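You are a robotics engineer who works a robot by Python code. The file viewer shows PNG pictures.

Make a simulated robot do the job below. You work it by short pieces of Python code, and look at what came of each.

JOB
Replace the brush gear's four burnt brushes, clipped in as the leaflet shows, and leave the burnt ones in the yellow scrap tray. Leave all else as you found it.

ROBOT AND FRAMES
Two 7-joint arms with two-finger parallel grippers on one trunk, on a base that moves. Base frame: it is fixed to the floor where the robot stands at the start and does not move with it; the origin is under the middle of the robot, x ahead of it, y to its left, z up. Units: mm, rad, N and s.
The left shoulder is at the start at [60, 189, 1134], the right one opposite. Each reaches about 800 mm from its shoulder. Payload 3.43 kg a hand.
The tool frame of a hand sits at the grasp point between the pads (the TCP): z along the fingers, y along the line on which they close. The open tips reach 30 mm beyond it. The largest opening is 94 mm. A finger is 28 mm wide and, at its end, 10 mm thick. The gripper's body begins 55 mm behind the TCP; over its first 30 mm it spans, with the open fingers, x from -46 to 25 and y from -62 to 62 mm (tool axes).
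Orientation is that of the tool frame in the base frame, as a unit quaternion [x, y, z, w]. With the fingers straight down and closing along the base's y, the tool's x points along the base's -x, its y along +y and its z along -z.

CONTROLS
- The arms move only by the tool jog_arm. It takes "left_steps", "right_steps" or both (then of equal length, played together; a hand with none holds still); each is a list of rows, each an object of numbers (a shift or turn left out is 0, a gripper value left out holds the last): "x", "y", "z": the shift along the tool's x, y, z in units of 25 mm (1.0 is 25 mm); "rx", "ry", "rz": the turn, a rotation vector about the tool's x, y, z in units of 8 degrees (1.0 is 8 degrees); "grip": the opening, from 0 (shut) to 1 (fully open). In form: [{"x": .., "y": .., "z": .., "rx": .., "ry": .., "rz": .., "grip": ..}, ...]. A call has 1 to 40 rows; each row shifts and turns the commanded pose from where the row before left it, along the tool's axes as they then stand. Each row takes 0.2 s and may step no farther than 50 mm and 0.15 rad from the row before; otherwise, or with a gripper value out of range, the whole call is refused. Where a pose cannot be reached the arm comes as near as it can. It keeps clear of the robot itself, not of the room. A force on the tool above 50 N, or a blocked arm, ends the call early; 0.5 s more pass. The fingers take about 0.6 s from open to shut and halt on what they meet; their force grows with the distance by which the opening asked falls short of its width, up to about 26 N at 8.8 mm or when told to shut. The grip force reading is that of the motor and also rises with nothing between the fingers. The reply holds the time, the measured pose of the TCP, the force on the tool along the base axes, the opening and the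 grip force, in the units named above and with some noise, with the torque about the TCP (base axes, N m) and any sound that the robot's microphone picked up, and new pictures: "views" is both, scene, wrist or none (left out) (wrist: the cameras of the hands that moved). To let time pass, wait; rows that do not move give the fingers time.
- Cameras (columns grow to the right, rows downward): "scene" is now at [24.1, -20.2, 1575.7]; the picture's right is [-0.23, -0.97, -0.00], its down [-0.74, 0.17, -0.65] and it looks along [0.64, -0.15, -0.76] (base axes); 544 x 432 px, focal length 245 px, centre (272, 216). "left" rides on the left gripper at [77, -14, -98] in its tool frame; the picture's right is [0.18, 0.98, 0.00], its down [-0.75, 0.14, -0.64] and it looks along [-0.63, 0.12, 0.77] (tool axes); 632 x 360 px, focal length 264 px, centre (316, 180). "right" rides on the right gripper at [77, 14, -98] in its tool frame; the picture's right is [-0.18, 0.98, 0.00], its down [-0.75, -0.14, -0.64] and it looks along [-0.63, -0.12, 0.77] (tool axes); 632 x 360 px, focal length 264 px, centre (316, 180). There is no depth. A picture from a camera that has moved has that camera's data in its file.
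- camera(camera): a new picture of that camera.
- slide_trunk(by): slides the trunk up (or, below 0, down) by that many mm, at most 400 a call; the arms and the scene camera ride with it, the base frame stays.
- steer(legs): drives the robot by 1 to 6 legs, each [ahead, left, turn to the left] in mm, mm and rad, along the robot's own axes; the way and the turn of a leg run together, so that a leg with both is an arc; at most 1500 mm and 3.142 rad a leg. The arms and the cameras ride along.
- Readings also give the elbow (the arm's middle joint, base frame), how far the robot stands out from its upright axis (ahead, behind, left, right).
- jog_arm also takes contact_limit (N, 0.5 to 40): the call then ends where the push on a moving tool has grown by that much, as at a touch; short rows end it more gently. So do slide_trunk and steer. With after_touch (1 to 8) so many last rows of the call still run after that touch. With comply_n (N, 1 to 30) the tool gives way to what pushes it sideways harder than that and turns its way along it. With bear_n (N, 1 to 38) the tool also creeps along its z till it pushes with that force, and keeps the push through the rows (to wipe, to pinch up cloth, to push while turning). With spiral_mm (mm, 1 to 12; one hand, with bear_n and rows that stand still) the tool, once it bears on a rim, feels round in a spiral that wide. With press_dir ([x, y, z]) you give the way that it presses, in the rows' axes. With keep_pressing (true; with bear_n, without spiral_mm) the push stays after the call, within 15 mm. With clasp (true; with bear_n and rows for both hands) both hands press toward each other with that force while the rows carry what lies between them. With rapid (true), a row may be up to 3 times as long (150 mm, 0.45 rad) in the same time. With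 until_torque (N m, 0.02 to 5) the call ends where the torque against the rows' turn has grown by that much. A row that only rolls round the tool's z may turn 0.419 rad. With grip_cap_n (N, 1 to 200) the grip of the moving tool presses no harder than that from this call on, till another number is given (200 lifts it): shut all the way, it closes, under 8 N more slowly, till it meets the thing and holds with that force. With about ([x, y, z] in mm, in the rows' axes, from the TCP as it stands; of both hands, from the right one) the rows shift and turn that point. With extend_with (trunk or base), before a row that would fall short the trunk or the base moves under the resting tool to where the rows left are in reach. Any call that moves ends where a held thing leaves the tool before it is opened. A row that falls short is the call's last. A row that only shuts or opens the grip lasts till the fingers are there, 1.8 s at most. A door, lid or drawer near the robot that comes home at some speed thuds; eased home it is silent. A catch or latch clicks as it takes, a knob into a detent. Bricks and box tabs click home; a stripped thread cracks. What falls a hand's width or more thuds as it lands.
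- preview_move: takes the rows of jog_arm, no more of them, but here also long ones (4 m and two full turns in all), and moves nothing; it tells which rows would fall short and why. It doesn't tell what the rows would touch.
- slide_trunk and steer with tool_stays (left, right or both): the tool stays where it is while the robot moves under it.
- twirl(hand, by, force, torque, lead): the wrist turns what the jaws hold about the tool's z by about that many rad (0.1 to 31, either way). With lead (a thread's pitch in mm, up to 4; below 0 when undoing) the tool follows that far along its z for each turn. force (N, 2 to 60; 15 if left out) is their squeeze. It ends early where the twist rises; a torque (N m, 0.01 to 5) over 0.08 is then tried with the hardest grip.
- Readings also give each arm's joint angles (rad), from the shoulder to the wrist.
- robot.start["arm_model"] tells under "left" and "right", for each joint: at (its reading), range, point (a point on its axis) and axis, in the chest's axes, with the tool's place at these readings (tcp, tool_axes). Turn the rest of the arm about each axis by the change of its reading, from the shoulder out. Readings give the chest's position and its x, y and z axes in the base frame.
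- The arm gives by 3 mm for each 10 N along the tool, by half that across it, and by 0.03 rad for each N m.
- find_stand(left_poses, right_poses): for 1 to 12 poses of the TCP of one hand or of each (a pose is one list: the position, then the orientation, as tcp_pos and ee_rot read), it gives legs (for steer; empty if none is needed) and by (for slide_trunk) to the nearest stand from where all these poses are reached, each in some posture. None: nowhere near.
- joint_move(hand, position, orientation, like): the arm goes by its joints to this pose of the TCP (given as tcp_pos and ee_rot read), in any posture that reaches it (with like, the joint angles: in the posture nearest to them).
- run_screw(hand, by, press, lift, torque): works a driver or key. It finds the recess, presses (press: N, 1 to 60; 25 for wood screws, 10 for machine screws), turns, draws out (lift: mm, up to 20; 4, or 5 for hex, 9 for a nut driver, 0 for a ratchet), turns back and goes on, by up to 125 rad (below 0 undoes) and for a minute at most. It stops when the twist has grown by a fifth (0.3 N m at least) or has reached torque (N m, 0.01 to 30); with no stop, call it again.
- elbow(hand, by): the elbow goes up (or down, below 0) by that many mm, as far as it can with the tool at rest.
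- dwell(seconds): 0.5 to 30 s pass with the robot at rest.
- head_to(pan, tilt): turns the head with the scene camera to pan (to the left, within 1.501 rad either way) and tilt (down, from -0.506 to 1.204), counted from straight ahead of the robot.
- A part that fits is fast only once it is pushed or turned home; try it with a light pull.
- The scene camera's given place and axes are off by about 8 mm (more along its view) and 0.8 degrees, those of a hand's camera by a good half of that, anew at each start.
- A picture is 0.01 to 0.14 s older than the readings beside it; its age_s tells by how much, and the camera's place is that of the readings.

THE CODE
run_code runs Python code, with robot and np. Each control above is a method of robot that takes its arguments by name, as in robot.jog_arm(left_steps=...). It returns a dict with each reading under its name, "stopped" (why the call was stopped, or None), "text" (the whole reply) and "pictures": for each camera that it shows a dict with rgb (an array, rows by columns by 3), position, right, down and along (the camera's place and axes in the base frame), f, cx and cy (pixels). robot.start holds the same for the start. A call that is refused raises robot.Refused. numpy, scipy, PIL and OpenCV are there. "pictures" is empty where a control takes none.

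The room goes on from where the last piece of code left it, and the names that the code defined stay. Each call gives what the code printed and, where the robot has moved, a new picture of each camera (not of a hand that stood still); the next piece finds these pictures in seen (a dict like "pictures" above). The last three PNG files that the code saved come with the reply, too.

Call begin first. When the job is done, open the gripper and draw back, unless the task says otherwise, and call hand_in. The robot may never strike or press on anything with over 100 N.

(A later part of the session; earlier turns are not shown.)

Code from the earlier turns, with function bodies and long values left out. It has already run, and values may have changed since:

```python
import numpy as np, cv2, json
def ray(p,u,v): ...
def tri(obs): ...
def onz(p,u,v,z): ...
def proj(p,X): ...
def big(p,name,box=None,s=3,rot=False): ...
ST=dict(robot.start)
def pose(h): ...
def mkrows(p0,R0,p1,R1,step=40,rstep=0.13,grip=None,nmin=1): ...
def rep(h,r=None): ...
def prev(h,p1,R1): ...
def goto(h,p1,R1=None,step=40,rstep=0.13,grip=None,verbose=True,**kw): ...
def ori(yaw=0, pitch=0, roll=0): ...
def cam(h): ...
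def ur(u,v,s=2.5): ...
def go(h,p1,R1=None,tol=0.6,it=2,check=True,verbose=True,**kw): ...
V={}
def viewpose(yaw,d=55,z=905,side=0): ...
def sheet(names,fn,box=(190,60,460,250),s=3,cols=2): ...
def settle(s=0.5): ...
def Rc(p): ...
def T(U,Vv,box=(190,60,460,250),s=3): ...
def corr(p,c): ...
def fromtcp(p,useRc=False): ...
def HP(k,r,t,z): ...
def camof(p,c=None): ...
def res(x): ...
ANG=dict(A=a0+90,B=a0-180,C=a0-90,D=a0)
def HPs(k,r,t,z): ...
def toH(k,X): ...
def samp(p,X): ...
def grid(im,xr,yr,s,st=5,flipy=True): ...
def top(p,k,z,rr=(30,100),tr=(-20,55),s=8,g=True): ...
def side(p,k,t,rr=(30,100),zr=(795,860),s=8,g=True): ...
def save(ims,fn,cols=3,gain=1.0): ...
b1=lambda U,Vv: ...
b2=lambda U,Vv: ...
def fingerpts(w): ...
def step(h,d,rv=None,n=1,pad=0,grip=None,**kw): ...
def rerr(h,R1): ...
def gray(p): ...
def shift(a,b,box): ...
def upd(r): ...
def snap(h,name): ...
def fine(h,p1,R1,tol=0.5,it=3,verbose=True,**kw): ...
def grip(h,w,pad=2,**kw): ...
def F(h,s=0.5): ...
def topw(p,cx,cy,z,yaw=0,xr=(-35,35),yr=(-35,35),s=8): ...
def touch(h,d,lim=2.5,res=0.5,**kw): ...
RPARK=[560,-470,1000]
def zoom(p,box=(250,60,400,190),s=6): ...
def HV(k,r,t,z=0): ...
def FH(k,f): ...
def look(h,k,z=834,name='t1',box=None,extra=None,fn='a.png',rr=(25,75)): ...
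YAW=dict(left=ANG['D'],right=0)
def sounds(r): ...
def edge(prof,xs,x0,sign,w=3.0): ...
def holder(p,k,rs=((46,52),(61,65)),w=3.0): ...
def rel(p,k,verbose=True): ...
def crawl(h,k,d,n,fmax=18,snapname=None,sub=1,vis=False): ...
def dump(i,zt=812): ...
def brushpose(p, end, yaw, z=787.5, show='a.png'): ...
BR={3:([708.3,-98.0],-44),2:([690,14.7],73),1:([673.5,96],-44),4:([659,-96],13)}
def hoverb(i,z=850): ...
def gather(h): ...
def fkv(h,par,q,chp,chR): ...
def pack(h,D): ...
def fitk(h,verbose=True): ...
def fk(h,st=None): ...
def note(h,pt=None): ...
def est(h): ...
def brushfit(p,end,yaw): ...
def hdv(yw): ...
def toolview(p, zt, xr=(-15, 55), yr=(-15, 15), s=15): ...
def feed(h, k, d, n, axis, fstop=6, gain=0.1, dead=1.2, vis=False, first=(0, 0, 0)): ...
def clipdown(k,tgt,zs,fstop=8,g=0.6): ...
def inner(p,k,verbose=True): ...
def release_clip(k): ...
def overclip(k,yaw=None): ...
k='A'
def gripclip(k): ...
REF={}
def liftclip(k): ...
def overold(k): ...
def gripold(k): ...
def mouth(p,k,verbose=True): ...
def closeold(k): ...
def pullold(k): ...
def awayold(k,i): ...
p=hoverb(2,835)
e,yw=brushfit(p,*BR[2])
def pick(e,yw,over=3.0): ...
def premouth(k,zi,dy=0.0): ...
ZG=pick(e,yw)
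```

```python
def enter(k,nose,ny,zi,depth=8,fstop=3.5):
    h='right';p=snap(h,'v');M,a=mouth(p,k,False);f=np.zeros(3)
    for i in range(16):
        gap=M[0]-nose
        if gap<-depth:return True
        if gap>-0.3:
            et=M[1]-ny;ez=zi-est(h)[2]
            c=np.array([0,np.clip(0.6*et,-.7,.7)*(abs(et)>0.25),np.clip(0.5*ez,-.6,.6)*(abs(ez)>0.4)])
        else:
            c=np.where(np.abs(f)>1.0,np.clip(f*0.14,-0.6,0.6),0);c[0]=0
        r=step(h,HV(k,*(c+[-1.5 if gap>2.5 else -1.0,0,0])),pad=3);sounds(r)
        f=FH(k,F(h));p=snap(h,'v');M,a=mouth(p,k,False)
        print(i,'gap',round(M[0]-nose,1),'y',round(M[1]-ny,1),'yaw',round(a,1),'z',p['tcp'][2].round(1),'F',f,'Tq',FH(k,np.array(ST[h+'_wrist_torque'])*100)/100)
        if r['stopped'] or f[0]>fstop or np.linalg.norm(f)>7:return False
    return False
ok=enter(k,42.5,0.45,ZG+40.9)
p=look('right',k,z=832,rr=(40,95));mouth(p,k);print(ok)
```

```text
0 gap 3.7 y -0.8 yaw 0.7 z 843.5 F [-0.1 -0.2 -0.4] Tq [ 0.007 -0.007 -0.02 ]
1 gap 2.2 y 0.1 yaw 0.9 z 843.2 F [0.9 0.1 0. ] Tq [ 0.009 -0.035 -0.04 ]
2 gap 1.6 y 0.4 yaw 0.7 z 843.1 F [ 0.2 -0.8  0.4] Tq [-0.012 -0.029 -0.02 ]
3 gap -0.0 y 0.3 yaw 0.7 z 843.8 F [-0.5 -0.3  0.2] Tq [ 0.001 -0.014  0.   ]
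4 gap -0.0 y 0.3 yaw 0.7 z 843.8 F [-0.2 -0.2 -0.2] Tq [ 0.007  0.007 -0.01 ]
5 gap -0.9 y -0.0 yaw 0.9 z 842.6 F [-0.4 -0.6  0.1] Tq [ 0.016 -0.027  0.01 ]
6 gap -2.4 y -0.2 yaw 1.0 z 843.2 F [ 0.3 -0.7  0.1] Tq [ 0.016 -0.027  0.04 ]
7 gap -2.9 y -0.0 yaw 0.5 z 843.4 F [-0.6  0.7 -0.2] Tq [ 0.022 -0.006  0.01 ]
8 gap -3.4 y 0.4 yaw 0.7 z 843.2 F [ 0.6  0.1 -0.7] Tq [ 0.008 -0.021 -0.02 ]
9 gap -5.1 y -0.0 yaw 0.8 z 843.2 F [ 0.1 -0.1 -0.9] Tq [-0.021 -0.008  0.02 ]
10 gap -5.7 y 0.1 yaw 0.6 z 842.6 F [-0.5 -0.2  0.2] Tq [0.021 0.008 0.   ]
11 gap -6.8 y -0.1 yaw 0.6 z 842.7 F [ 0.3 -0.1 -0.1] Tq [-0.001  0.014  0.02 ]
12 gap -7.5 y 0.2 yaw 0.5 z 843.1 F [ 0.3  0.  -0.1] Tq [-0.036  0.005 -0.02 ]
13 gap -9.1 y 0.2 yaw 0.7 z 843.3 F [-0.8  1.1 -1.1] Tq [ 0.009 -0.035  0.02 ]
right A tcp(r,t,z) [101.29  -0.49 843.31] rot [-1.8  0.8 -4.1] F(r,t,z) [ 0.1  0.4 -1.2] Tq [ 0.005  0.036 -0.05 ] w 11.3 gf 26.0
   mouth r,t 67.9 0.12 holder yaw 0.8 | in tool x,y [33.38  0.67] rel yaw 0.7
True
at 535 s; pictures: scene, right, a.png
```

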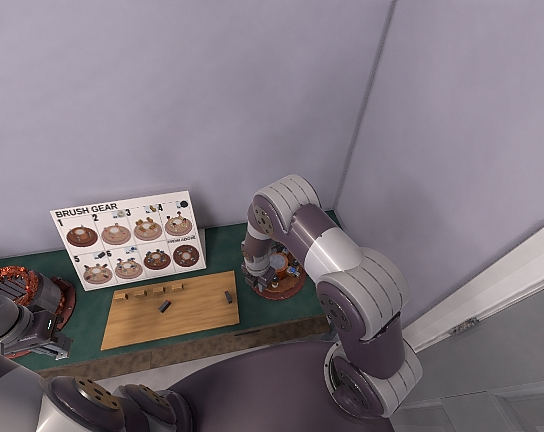

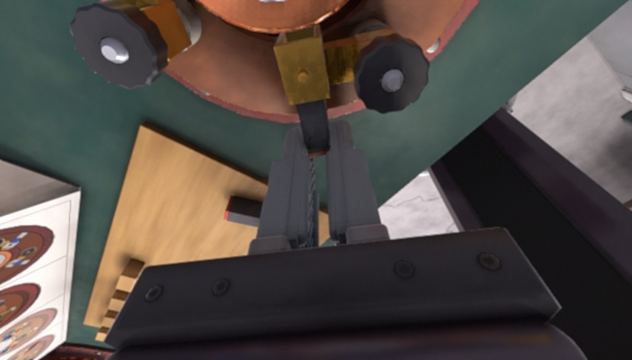

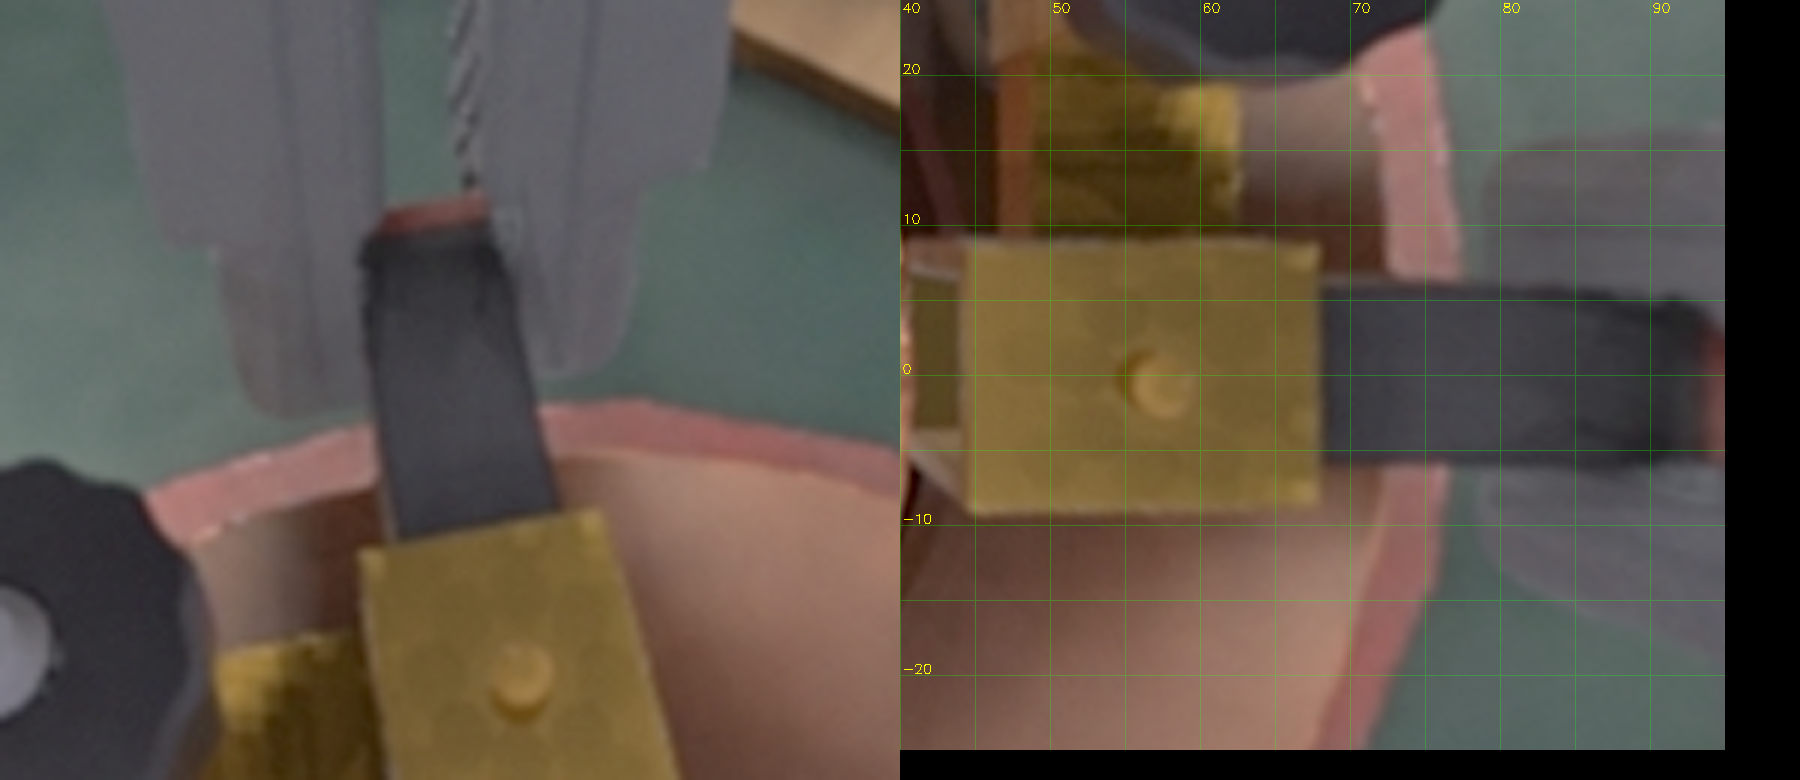

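```python
def home(k,nose):
    h='right';M,a=mouth(snap(h,'v'),k,False);n=int((M[0]-(nose-26.5)-3)/2)
    if feed(h,k,(-2.0,0,0),n,0,fstop=4,vis=True,gain=0.13,dead=1.0): feed(h,k,(-0.7,0,0),12,0,fstop=3.2,vis=True,gain=0.13,dead=1.0)
    p=look(h,k,z=829,rr=(30,90));M,a=mouth(p,k);print('depth',nose-M[0])
home(k,42.5)
```

```text
0 [ 98.9  -0.2 843.2] (array([31.4,  0.4]), np.float64(0.9)) F [ 0.5 -1.1 -0.6] Tq [-0.032 -0.066  0.07 ] w 11.3
1 [ 96.3  -0.6 843.3] (array([29.6,  0.4]), np.float64(1.2)) F [ 1.  -0.4 -0.2] Tq [0.035 0.009 0.06 ] w 11.3
2 [ 94.8  -0.9 843.9] (array([27.8,  0.3]), np.float64(0.9)) F [ 0.4 -3.7 -0.2] Tq [-0.025 -0.058  0.11 ] w 11.3
3 [ 91.8  -0.3 842.6] (array([25.4,  0.6]), np.float64(0.8)) F [-0.1  0.1 -0.5] Tq [-0.02  -0.022  0.01 ] w 11.3
4 [ 89.9  -0.  842.6] (array([23.2,  0.9]), np.float64(0.2)) F [ 0.2  0.2 -0.6] Tq [0.027 0.016 0.   ] w 11.3
5 [ 86.9  -1.1 843.5] (array([20.7,  0.7]), np.float64(0.0)) F [-0.2  0.3  0. ] Tq [-0.007 -0.007 -0.02 ] w 11.3
6 [ 85.9  -1.1 843.4] (array([19.6,  0.4]), np.float64(0.0)) F [ 0.1  0.2 -1.3] Tq [ 0.002 -0.028 -0.01 ] w 11.3
0 [ 85.8  -0.6 842.4] (array([19.3,  0.5]), np.float64(-0.6)) F [0.  0.5 0.6] Tq [-0.009  0.035 -0.04 ] w 11.3
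1 [ 84.7  -1.1 842.9] (array([18.5,  0.6]), np.float64(-0.2)) F [-0.7  0.5 -1. ] Tq [ 0.008 -0.021 -0.01 ] w 11.3
2 [ 84.7  -1.  843. ] (array([18.4,  0.7]), np.float64(-0.2)) F [ 0.1  1.2 -0.4] Tq [-0.017  0.056 -0.03 ] w 11.3
3 [ 83.9  -1.1 842.5] (array([18.3,  0.5]), np.float64(-0.8)) F [ 0.7  1.4 -0.6] Tq [ 0.002 -0.028 -0.03 ] w 11.3
4 [ 82.9  -0.4 842.9] (array([16.9,  0.2]), np.float64(-0.9)) F [ 0.1  0.  -1.4] Tq [-0.005 -0.036  0.03 ] w 11.3
5 [ 82.3   0.1 841.9] (array([16.8,  0.3]), np.float64(-1.5)) F [-0.2  0.3  1.3] Tq [0.013 0.015 0.02 ] w 11.3
6 [ 81.9  -0.1 842.8] (array([16. , -0.2]), np.float64(-1.8)) F [-0.3 -1.8  0.1] Tq [-0.057  0.011  0.01 ] w 11.3
7 [ 81.9   0.9 842.5] (array([16.1, -0.2]), np.float64(-1.9)) F [ 3.5 -2.2 -0.5] Tq [-0.052 -0.074  0.07 ] w 11.3
right A tcp(r,t,z) [ 81.97   0.87 842.45] rot [ 1.6  3.7 -5.9] F(r,t,z) [ 5.  -2.7 -0.8] Tq [-0.123 -0.078  0.05 ] w 11.3 gf 25.8
   mouth r,t 65.9 0.66 holder yaw -1.4 | in tool x,y [16.1 -0.2] rel yaw -1.5
depth 26.40069005410192
at 554 s; pictures: scene, right, a.png
```

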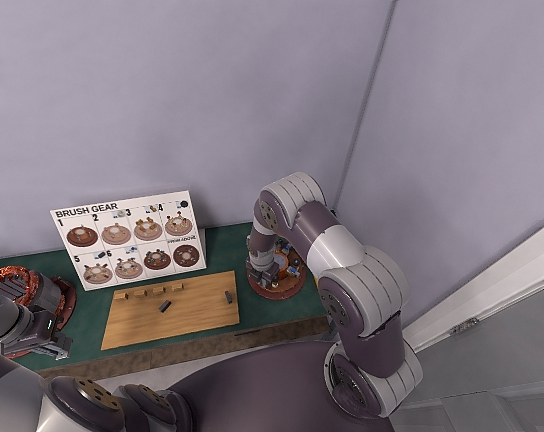

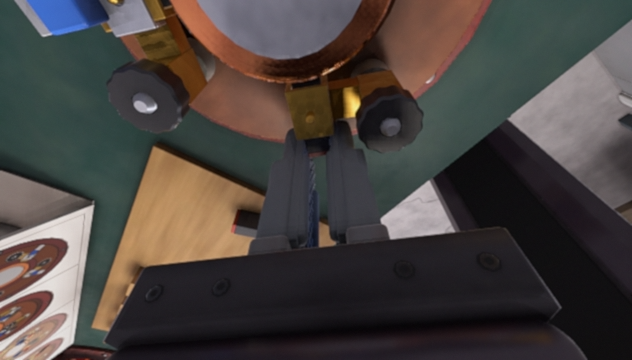

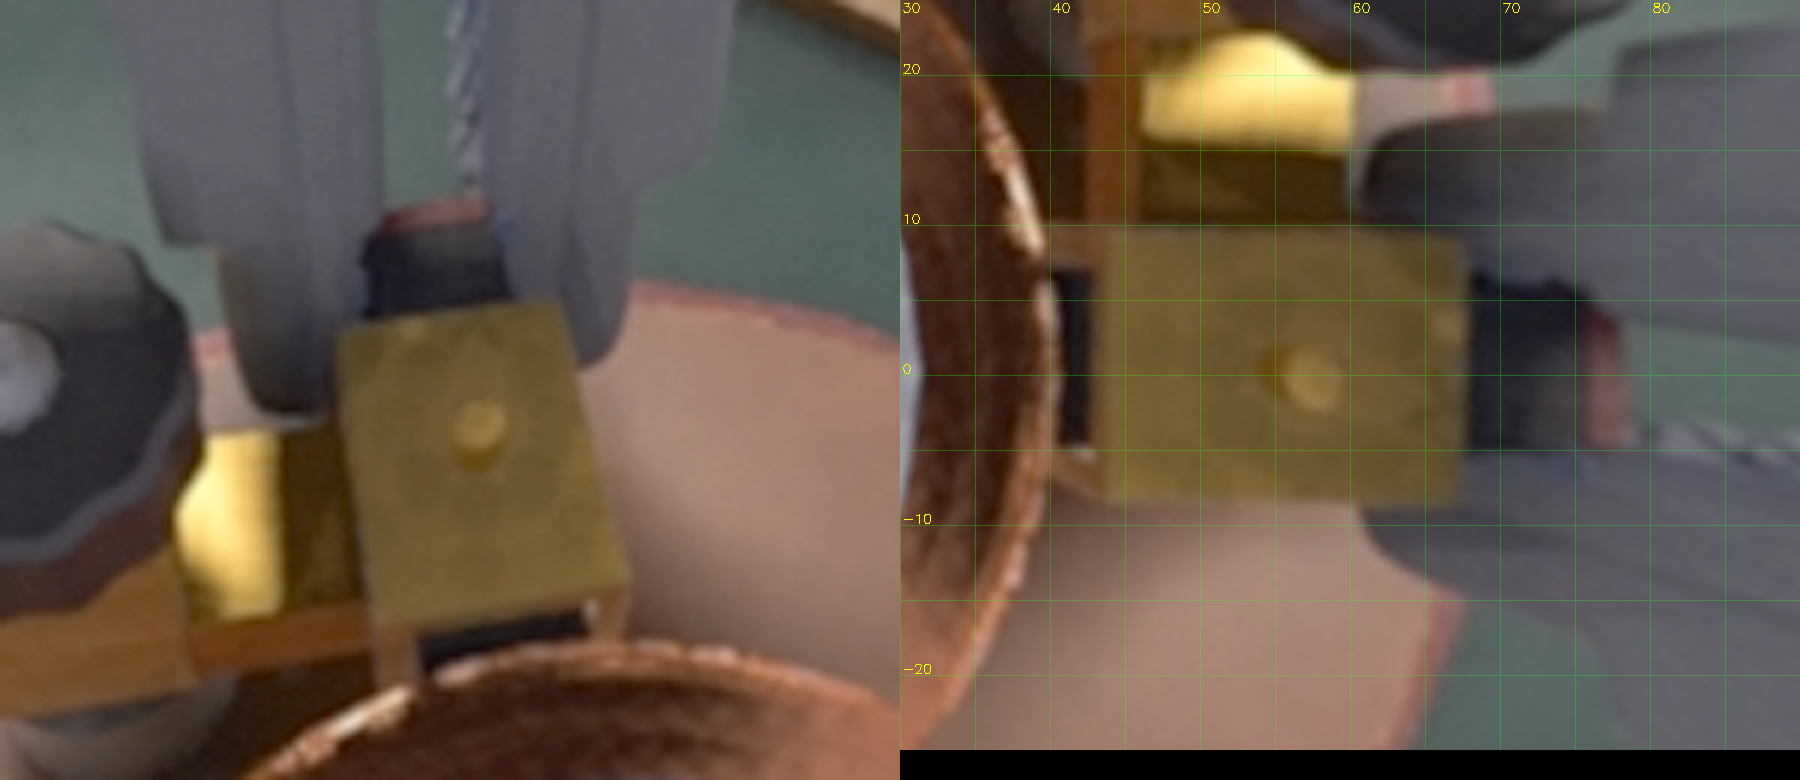

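```python
step('right',HV(k,0.6,0.2,0),rv=[0,0,np.radians(1.3)],n=2,pad=3)
p=look('right',k,z=829,rr=(30,90));M,a=mouth(p,k)
```

```text
right A tcp(r,t,z) [ 81.58   0.15 843.05] rot [ 1.4  8.1 13.8] F(r,t,z) [ 2.2  0.8 -0.1] Tq [ 0.053 -0.061 -0.02 ] w 11.3 gf 26.1
   mouth r,t 65.9 -0.19 holder yaw -0.8 | in tool x,y [15.71 -0.05] rel yaw -2.0
at 555 s; pictures: scene, a.png
```

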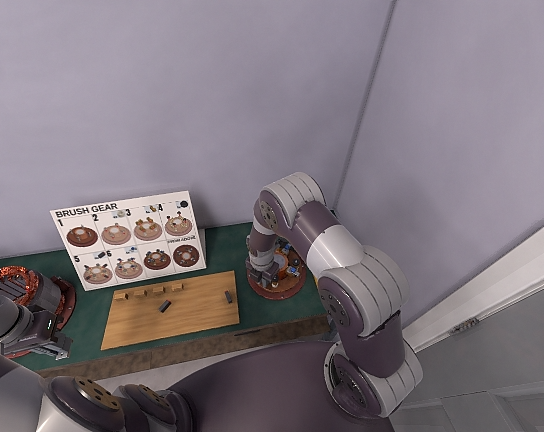

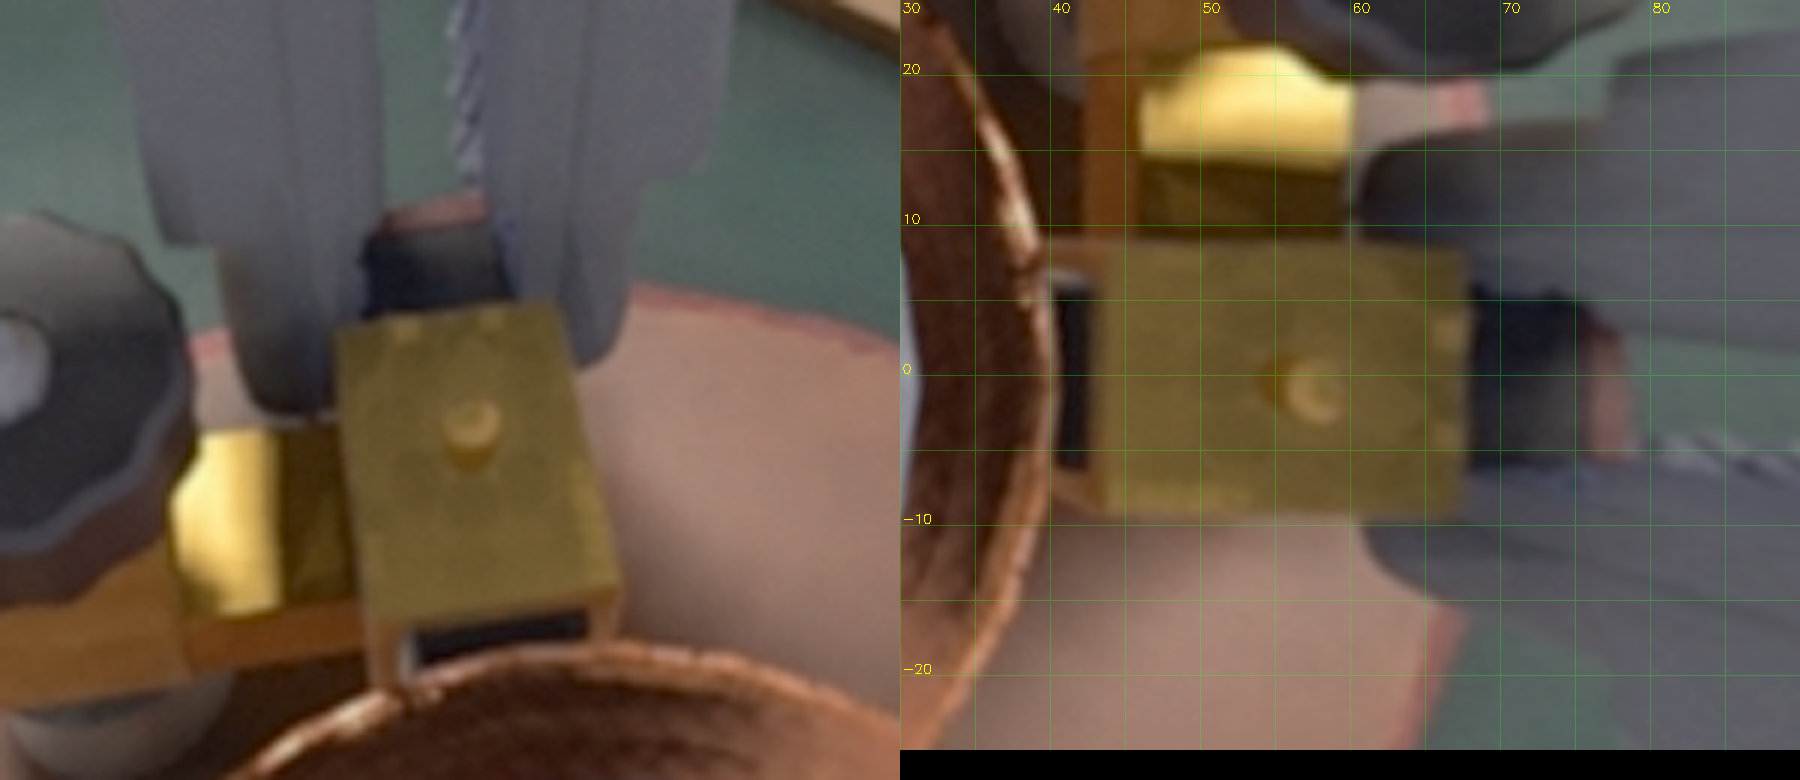

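```python
def letgo(k):
    h='right';f=FH(k,F(h))
    step(h,HV(k,np.clip(0.2*f[0],0,1.0),np.clip(0.15*f[1],-.5,.5),0),pad=2)
    r=grip(h,14.6,pad=2);sounds(r)
    r=step(h,HV(k,3.5,0,2),n=3,pad=1,contact_limit=5);sounds(r)
    r=step(h,HV(k,0,0,20),n=8,contact_limit=5);sounds(r)
    if r['stopped']:return False
    step(h,(0,0,8),n=2,grip=20/94)
    p=look(h,k,z=829,rr=(30,90),name=k+'_new',fn='b.png');mouth(p,k)
    step(h,(0,0,70),n=3)
    go(h,[650,-370,970],ori(ANG[k]/2),it=0)
    go(h,RPARK,ori(0),it=0);return True
def clipback(k,dy=0):
    h='left';YAW[h]=ANG[k]+dy;Q=ori(YAW[h])
    go(h,[640,-60,1000],ori(ANG[k]/3),it=0)
    go(h,HP(k,68.5,0,925),Q,it=0)
    go(h,HP(k,68.5,0,897),Q,it=0,step=10);fine(h,HP(k,68.5,0,894),Q,tol=0.8,it=1);step(h,(0,0,-4),n=2,pad=2)
    p=look(h,k,z=832);inner(p,k);print('ref',REF[k])
    save([zoom(p,(270,60,380,170),s=7),zoom(V[k+'_off'],(270,60,380,170),s=7)],'c.png',cols=2,gain=1.4)
if letgo(k): clipback(k,-0.4)
```

```text
right A tcp(r,t,z) [ 84.04  -0.11 873.74] rot [-1.2  7.1 15.6] F(r,t,z) [ 0.3 -0.1  0.2] Tq [-0.002  0.028 -0.01 ] w 19.3 gf 0.2
   mouth r,t 66.4 -0.53 holder yaw -1.0 | in tool x,y [17.81 -0.25] rel yaw -2.3
right t 565.4 p [ 649.5 -370.1  967.6] z [-0.004  0.007 -1.   ] x [-0.408 -0.913 -0.004] F [-0.4, 0.5, 0.2] w 19.3 gf 0.1 stop None
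right t 567.8 p [ 560.7 -468.8 1003.1] z [ 0.006 -0.006 -1.   ] x [-1.    -0.006 -0.006] F [0.1, 0.9, -0.5] w 19.3 gf 0.0 stop None
left t 570.1 p [640.7 -61.9 997.3] z [-0.     0.006 -1.   ] x [-0.719 -0.695 -0.004] F [0.3, 0.7, -0.1] w 11.1 gf 26.8 stop None
left t 573.0 p [ 655.  -229.8  927.2] z [-0.001 -0.006 -1.   ] x [ 0.657 -0.754  0.004] F [0.2, -0.2, 0.3] w 11.1 gf 26.0 stop None
left t 574.6 p [ 661.1 -232.1  898.7] z [ 0.004  0.    -1.   ] x [ 0.662 -0.749  0.003] F [-0.3, 0.3, -0.7] w 11.1 gf 25.7 stop None
left fine err [ 0.104 -0.292 -0.278] [4.295 4.639 3.589] F [0.0, 0.3, -0.6] w 11.1
left A tcp(r,t,z) [ 68.94   1.05 890.3 ] rot [4.3 4.6 3.6] F(r,t,z) [-0.6 -0.4  0.1] Tq [-0.017  0.042 -0.03 ] w 11.1 gf 25.7
   inner 43.2 -9.2 8.4 w 17.6 tcp rel [ 68.74   1.45 890.3 ] hole rel [ 54.97   1.51 856.7 ]
ref [ 54.78    0.119 832.964]
at 577 s; pictures: scene, right, left, b.png, a.png, c.png
```

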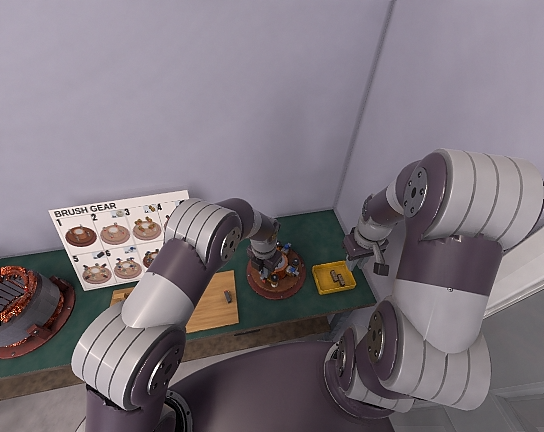

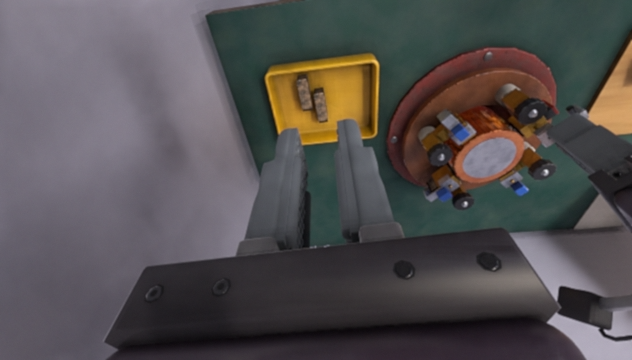

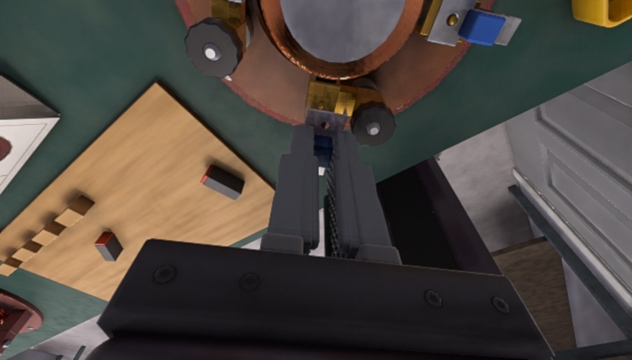

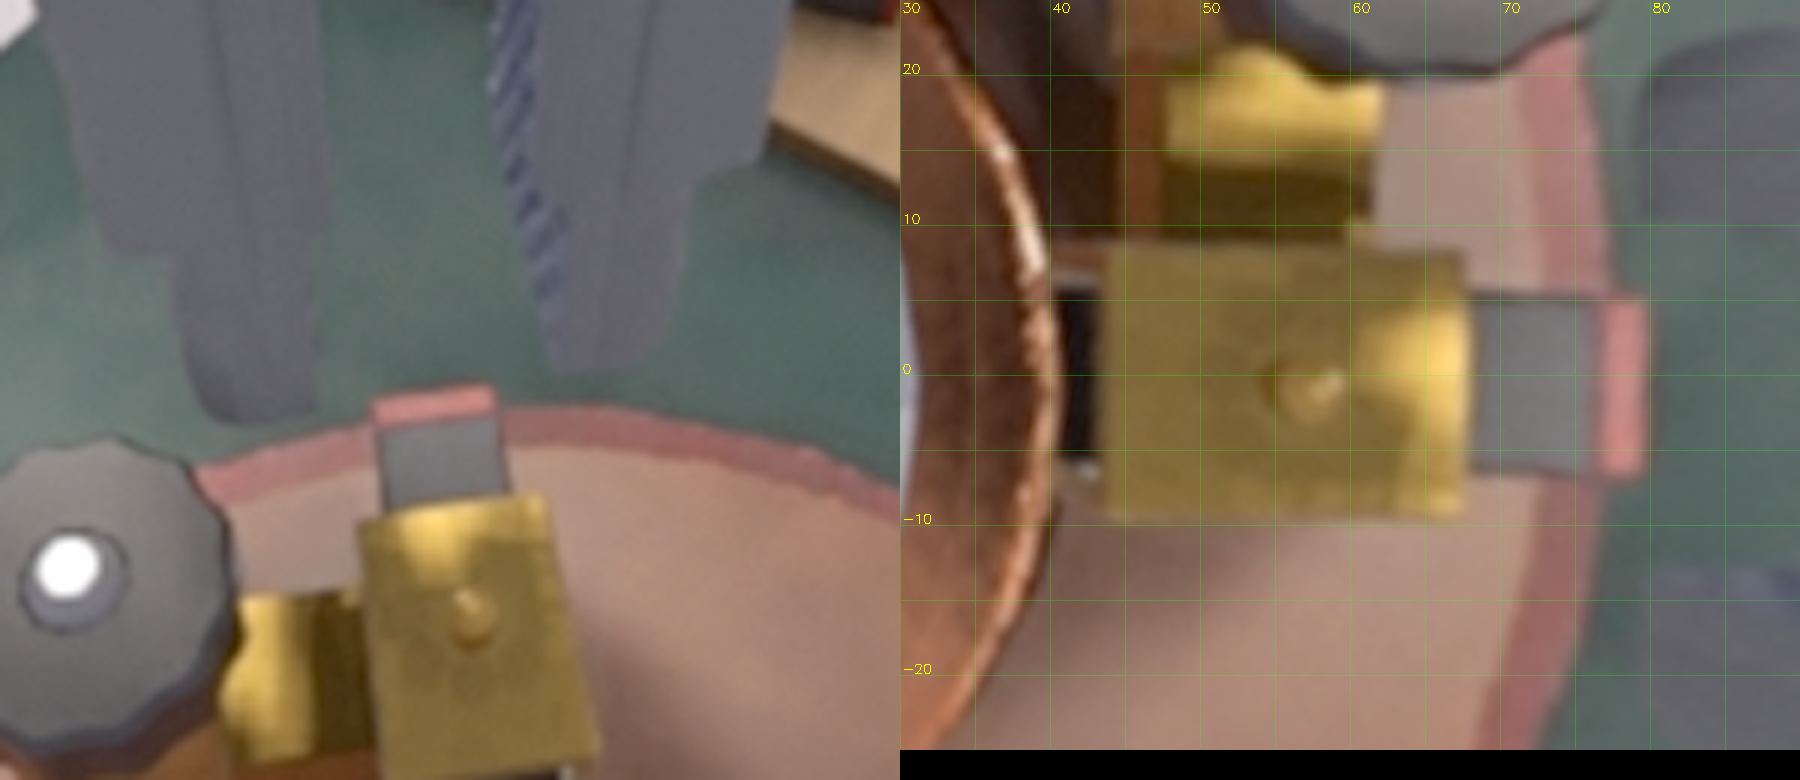

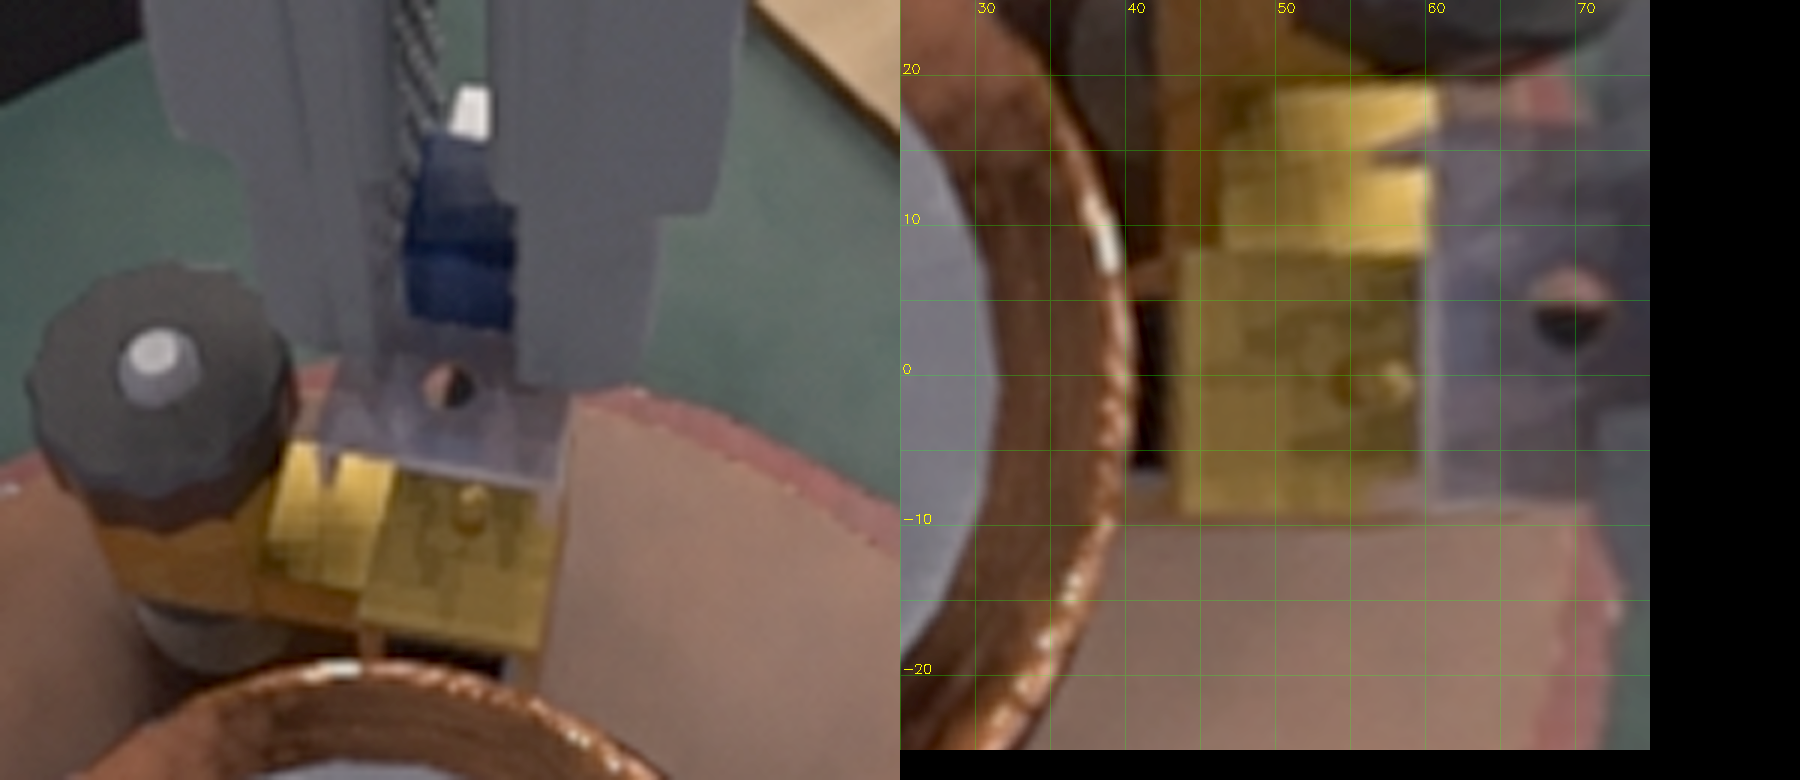

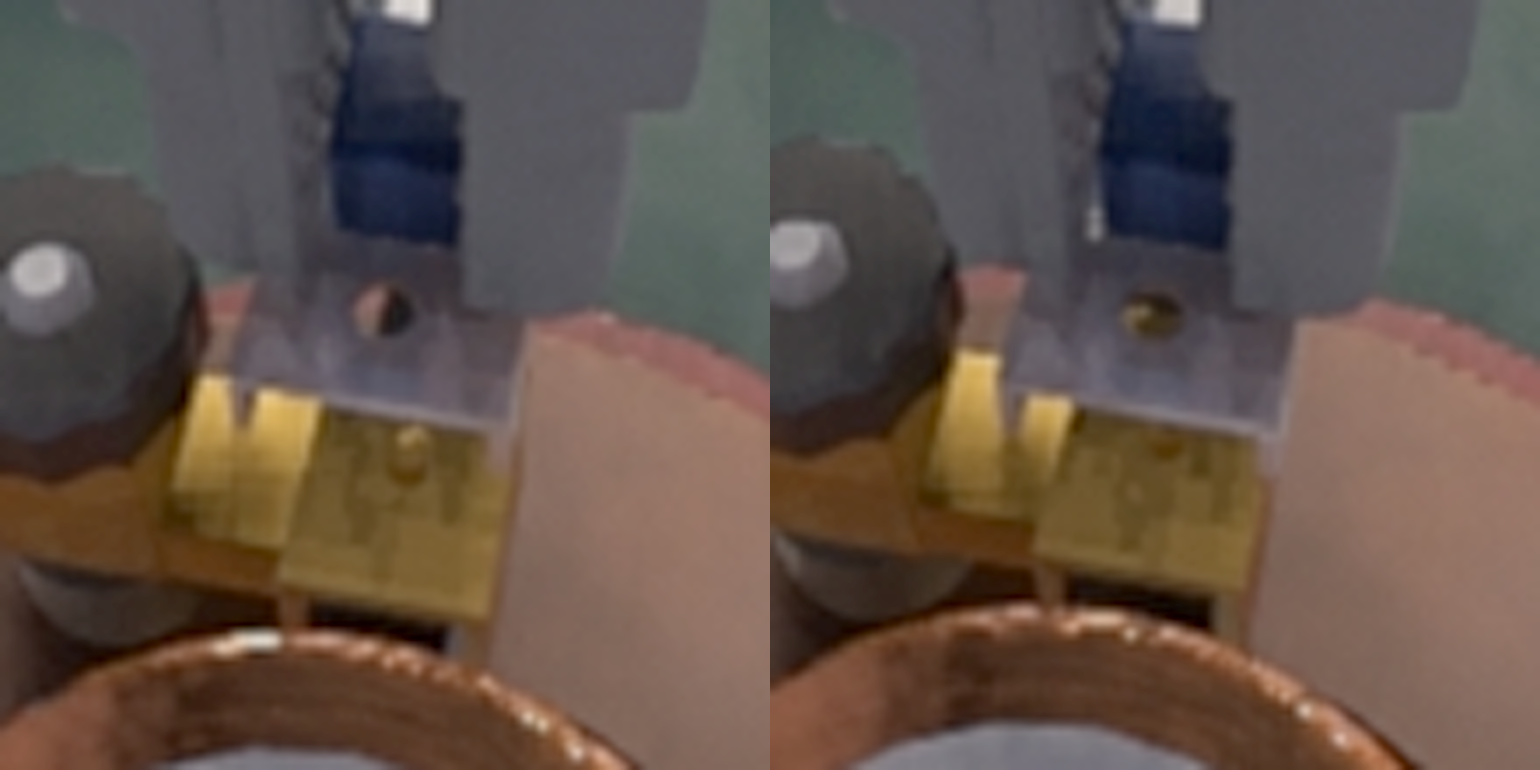

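```python
def clipdown(k,tgt,zs,fstop=8,g=0.45):
    h='left'
    p=snap(h,'v');Hh=inner(p,k,False)
    for dz in zs:
        e=np.array(tgt)-Hh[:2];f=FH(k,np.array(ST[h+'_contact_force']))
        c=np.where(np.abs(e)>0.3,np.clip(g*e,-0.8,0.8),0)
        if Hh[2]-REF[k][2]<5.3: c=np.where(np.abs(f[:2])>1.5,np.clip(0.08*f[:2],-0.4,0.4),0)*[0.5,1]
        r=step(h,HV(k,c[0],c[1],-dz),n=max(1,int(dz)),pad=4);sounds(r)
        f=FH(k,np.array(ST[h+'_contact_force']));p=snap(h,'v');Hh=inner(p,k,False)
        print('hole',Hh.round(1),'F',f,'Tq',FH(k,np.array(ST[h+'_wrist_torque'])*100)/100,'w',ST[h+'_grip_width'])
        if 'snap' in r['text']:return 'snap'
        if r['stopped'] or f[2]>(fstop if Hh[2]-REF[k][2]<2.5 else 4.5) or np.linalg.norm(f)>2*fstop or 'heard' in r['text']:return False
    return True
res_=clipdown(k,(54.8,-0.25),[3,3,2,2,2]+[1]*18,fstop=10);print(res_)
p=look('left',k,z=832);inner(p,k)
```

```text
hole [ 54.3   1.5 852.4] F [-0.2  0.3  0. ] Tq [-0.007 -0.007 -0.01 ] w 11.1
hole [ 55.7   0.4 850.1] F [ 0.8  0.  -0.5] Tq [-0.015  0.013  0.01 ] w 11.1
hole [ 55.9   0.  848.2] F [ 0.3  0.7 -0.1] Tq [-0.014 -0.001 -0.03 ] w 11.1
hole [ 55.5  -0.3 845.2] F [-0.4  0.3  0.6] Tq [-0.014 -0.001  0.01 ] w 11.1
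hole [ 54.8   0.3 845. ] F [ 0.1 -0.1 -0.1] Tq [ 0.027  0.016 -0.01 ] w 11.1
hole [ 55.4   0.  843. ] F [-0.3 -0.4 -0.9] Tq [0.028 0.002 0.   ] w 11.1
hole [ 55.2   0.6 841.1] F [-0.5 -0.1 -0.1] Tq [-0.002  0.028  0.01 ] w 11.1
hole [ 54.5   0.4 840.5] F [-0.6  1.   0.1] Tq [0.028 0.002 0.03 ] w 11.1
hole [ 54.6   0.4 839.1] F [ 0.4 -0.4  0.6] Tq [-0.03   0.027 -0.02 ] w 11.1
hole [ 54.7  -0.1 838.1] F [-0.1  0.3 -0.6] Tq [-0.009  0.035  0.02 ] w 11.1
hole [ 54.4  -0.3 837.2] F [-0.7  1.8 -0.4] Tq [ 0.071  0.004 -0.04 ] w 11.1
hole [ 54.4  -0.3 837.2] F [ 0.5  0.9 -0.1] Tq [ 0.036 -0.005 -0.01 ] w 11.1
hole [ 54.1  -0.1 835.5] F [-0.5  3.   1. ] Tq [ 0.129 -0.021 -0.02 ] w 11.1
hole [ 54.1  -0.2 835.7] F [-1.3  4.2  1. ] Tq [0.131 0.057 0.01 ] w 11.1
hole [ 54.3  -0.2 834.5] F [ 0.4  1.5 -0.5] Tq [ 0.073 -0.038  0.04 ] w 11.1
hole [ 54.6  -0.2 833.4] F [-0.2  1.6  0.6] Tq [-0.001  0.014 -0.01 ] w 11.1
  >> heard: snap
hole [ 54.5   0.3 833. ] F [1.  1.  4.9] Tq [ 0.085  0.005 -0.03 ] w 11.1
snap
left A tcp(r,t,z) [ 67.54  -0.59 866.56] rot [0.8 1.8 3.6] F(r,t,z) [0.6 1.4 5.4] Tq [ 0.086 -0.023 -0.04 ] w 11.1 gf 26.4
   inner 42.1 -10.0 8.0 w 18.0 tcp rel [ 68.44   0.41 866.56] hole rel [ 54.48   0.47 833.05]
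at 598 s; pictures: scene, left, a.png
```

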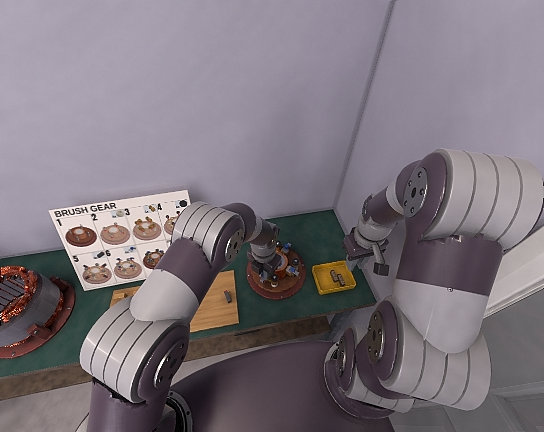

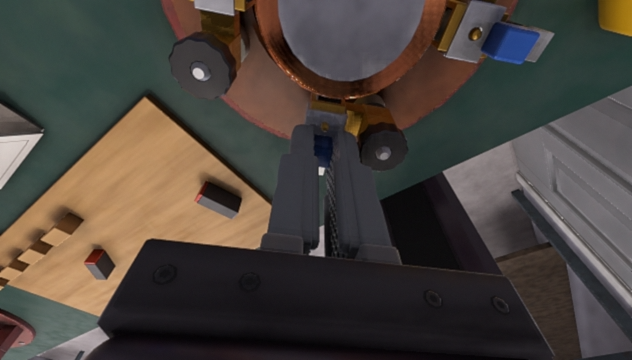

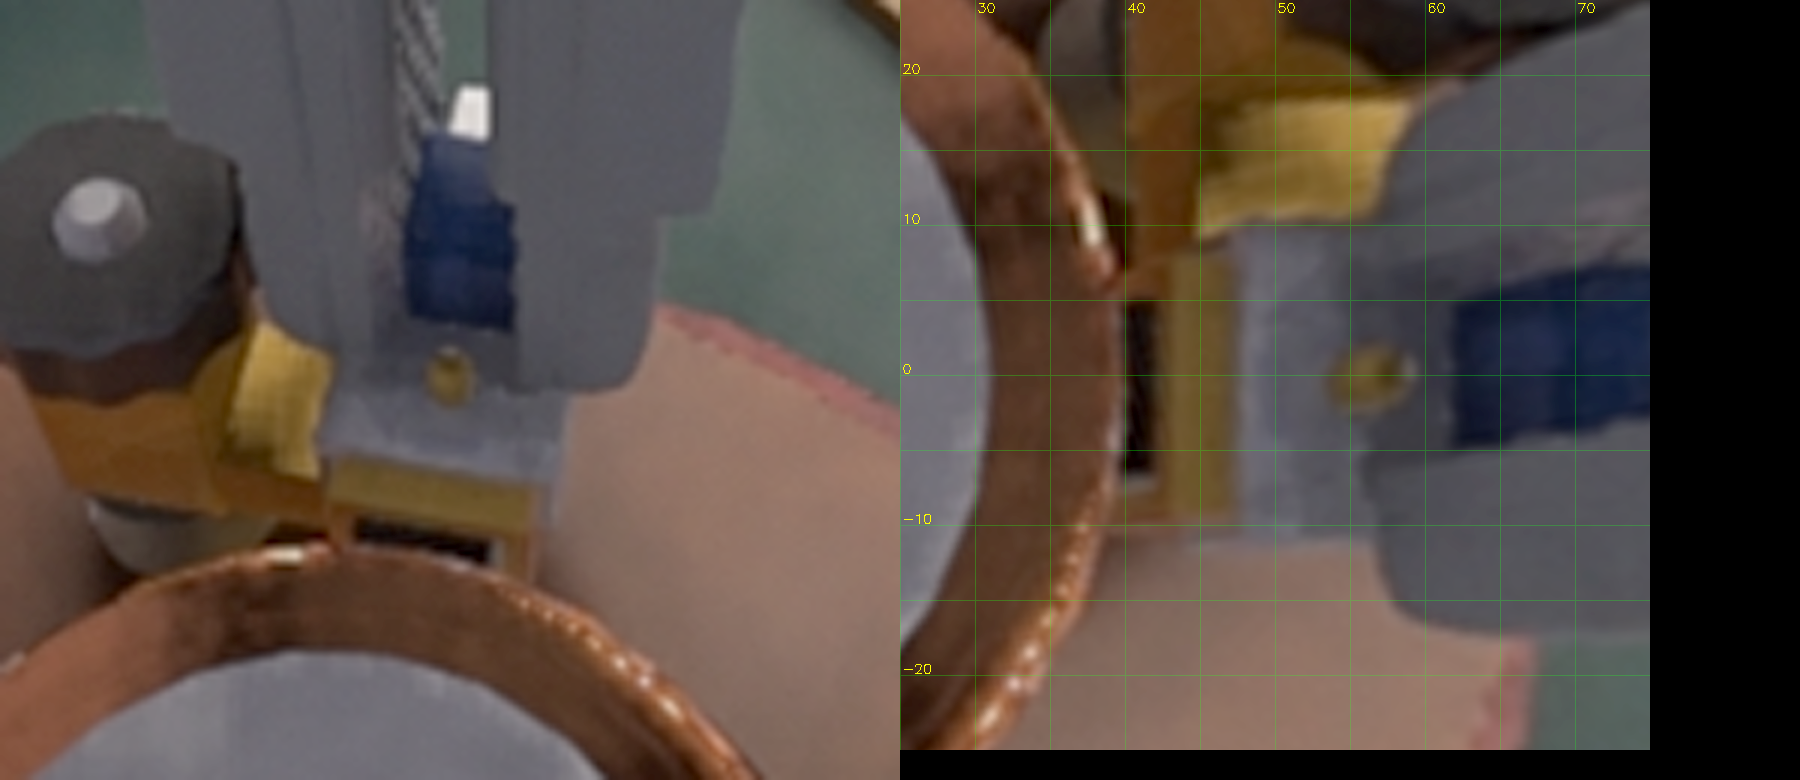

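```python
release_clip(k)
step('left',(0,0,50),n=2)
go('left',[620,-180,980],ori(20),it=0)
r=upd(robot.steer(legs=[[0,45,0]]));print(ST['robot x, y, heading'],r['stopped'])
k='B'
go('left',[630,-280,950],ori(-80),it=0)
print(prev('left',HP(k,68,0,867),ori(ANG[k])))
overclip(k)
```

```text
pressed [ 2.9 -1.4  7.2]
   inner 42.2 -8.7 9.4 w 18.1 tcp rel [ 68.07   0.31 867.2 ] hole rel [ 54.09   0.4  833.69]
[0.5 1.7 3.1]
[ 0.3  0.9 -0.2]
left A tcp(r,t,z) [ 67.53  -0.69 907.01] rot [0.8 1.8 3.6] F(r,t,z) [-0.5 -0.5 -0.2] Tq [-0.014 -0.001  0.   ] w 14.5 gf 0.0
left t 611.0 p [ 620.1 -179.7  979.4] z [ 0.002  0.002 -1.   ] x [-0.941 -0.339 -0.002] F [0.3, 0.5, -0.2] w 14.5 gf 0.1 stop None
[256.2, -110.8, -0.006] None
left t 615.9 p [ 629.3 -279.8  949.1] z [-0.001 -0.002 -1.   ] x [-0.173  0.985 -0.001] F [0.0, -0.2, -0.5] w 14.5 gf 0.0 stop None
every row is in reach
left t 617.9 p [ 653.9 -330.4  910. ] z [ 0.001  0.003 -1.   ] x [0.748 0.664 0.003] F [0.1, 0.9, -0.1] w 14.5 gf 0.0 stop None
[-0.88, 0.946, 0.279, 0.979, -0.003, 0.934, -1.529]
left t 618.7 p [ 651.  -330.7  892.8] z [ 0.004  0.001 -1.   ] x [0.746 0.666 0.004] F [-0.3, -0.1, 0.6] w 14.5 gf 0.0 stop None
left fine err [-0.497  1.188 -0.555] [-6.322 -0.265  0.928] F [0.3, 0.0, -0.1] w 14.5
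left B tcp(r,t,z) [ 66.67  -1.29 881.94] rot [-6.3 -0.3  0.2] F(r,t,z) [ 0.1 -0.5 -0.5] Tq [ 0.007 -0.007  0.04 ] w 14.5 gf 0.0
   inner 42.4 -8.0 9.9 w 17.9 tcp rel [ 67.27  -2.24 881.94] hole rel [ 53.4   -2.09 848.39]
at 621 s; pictures: scene, right, left, b.png, a.png
```

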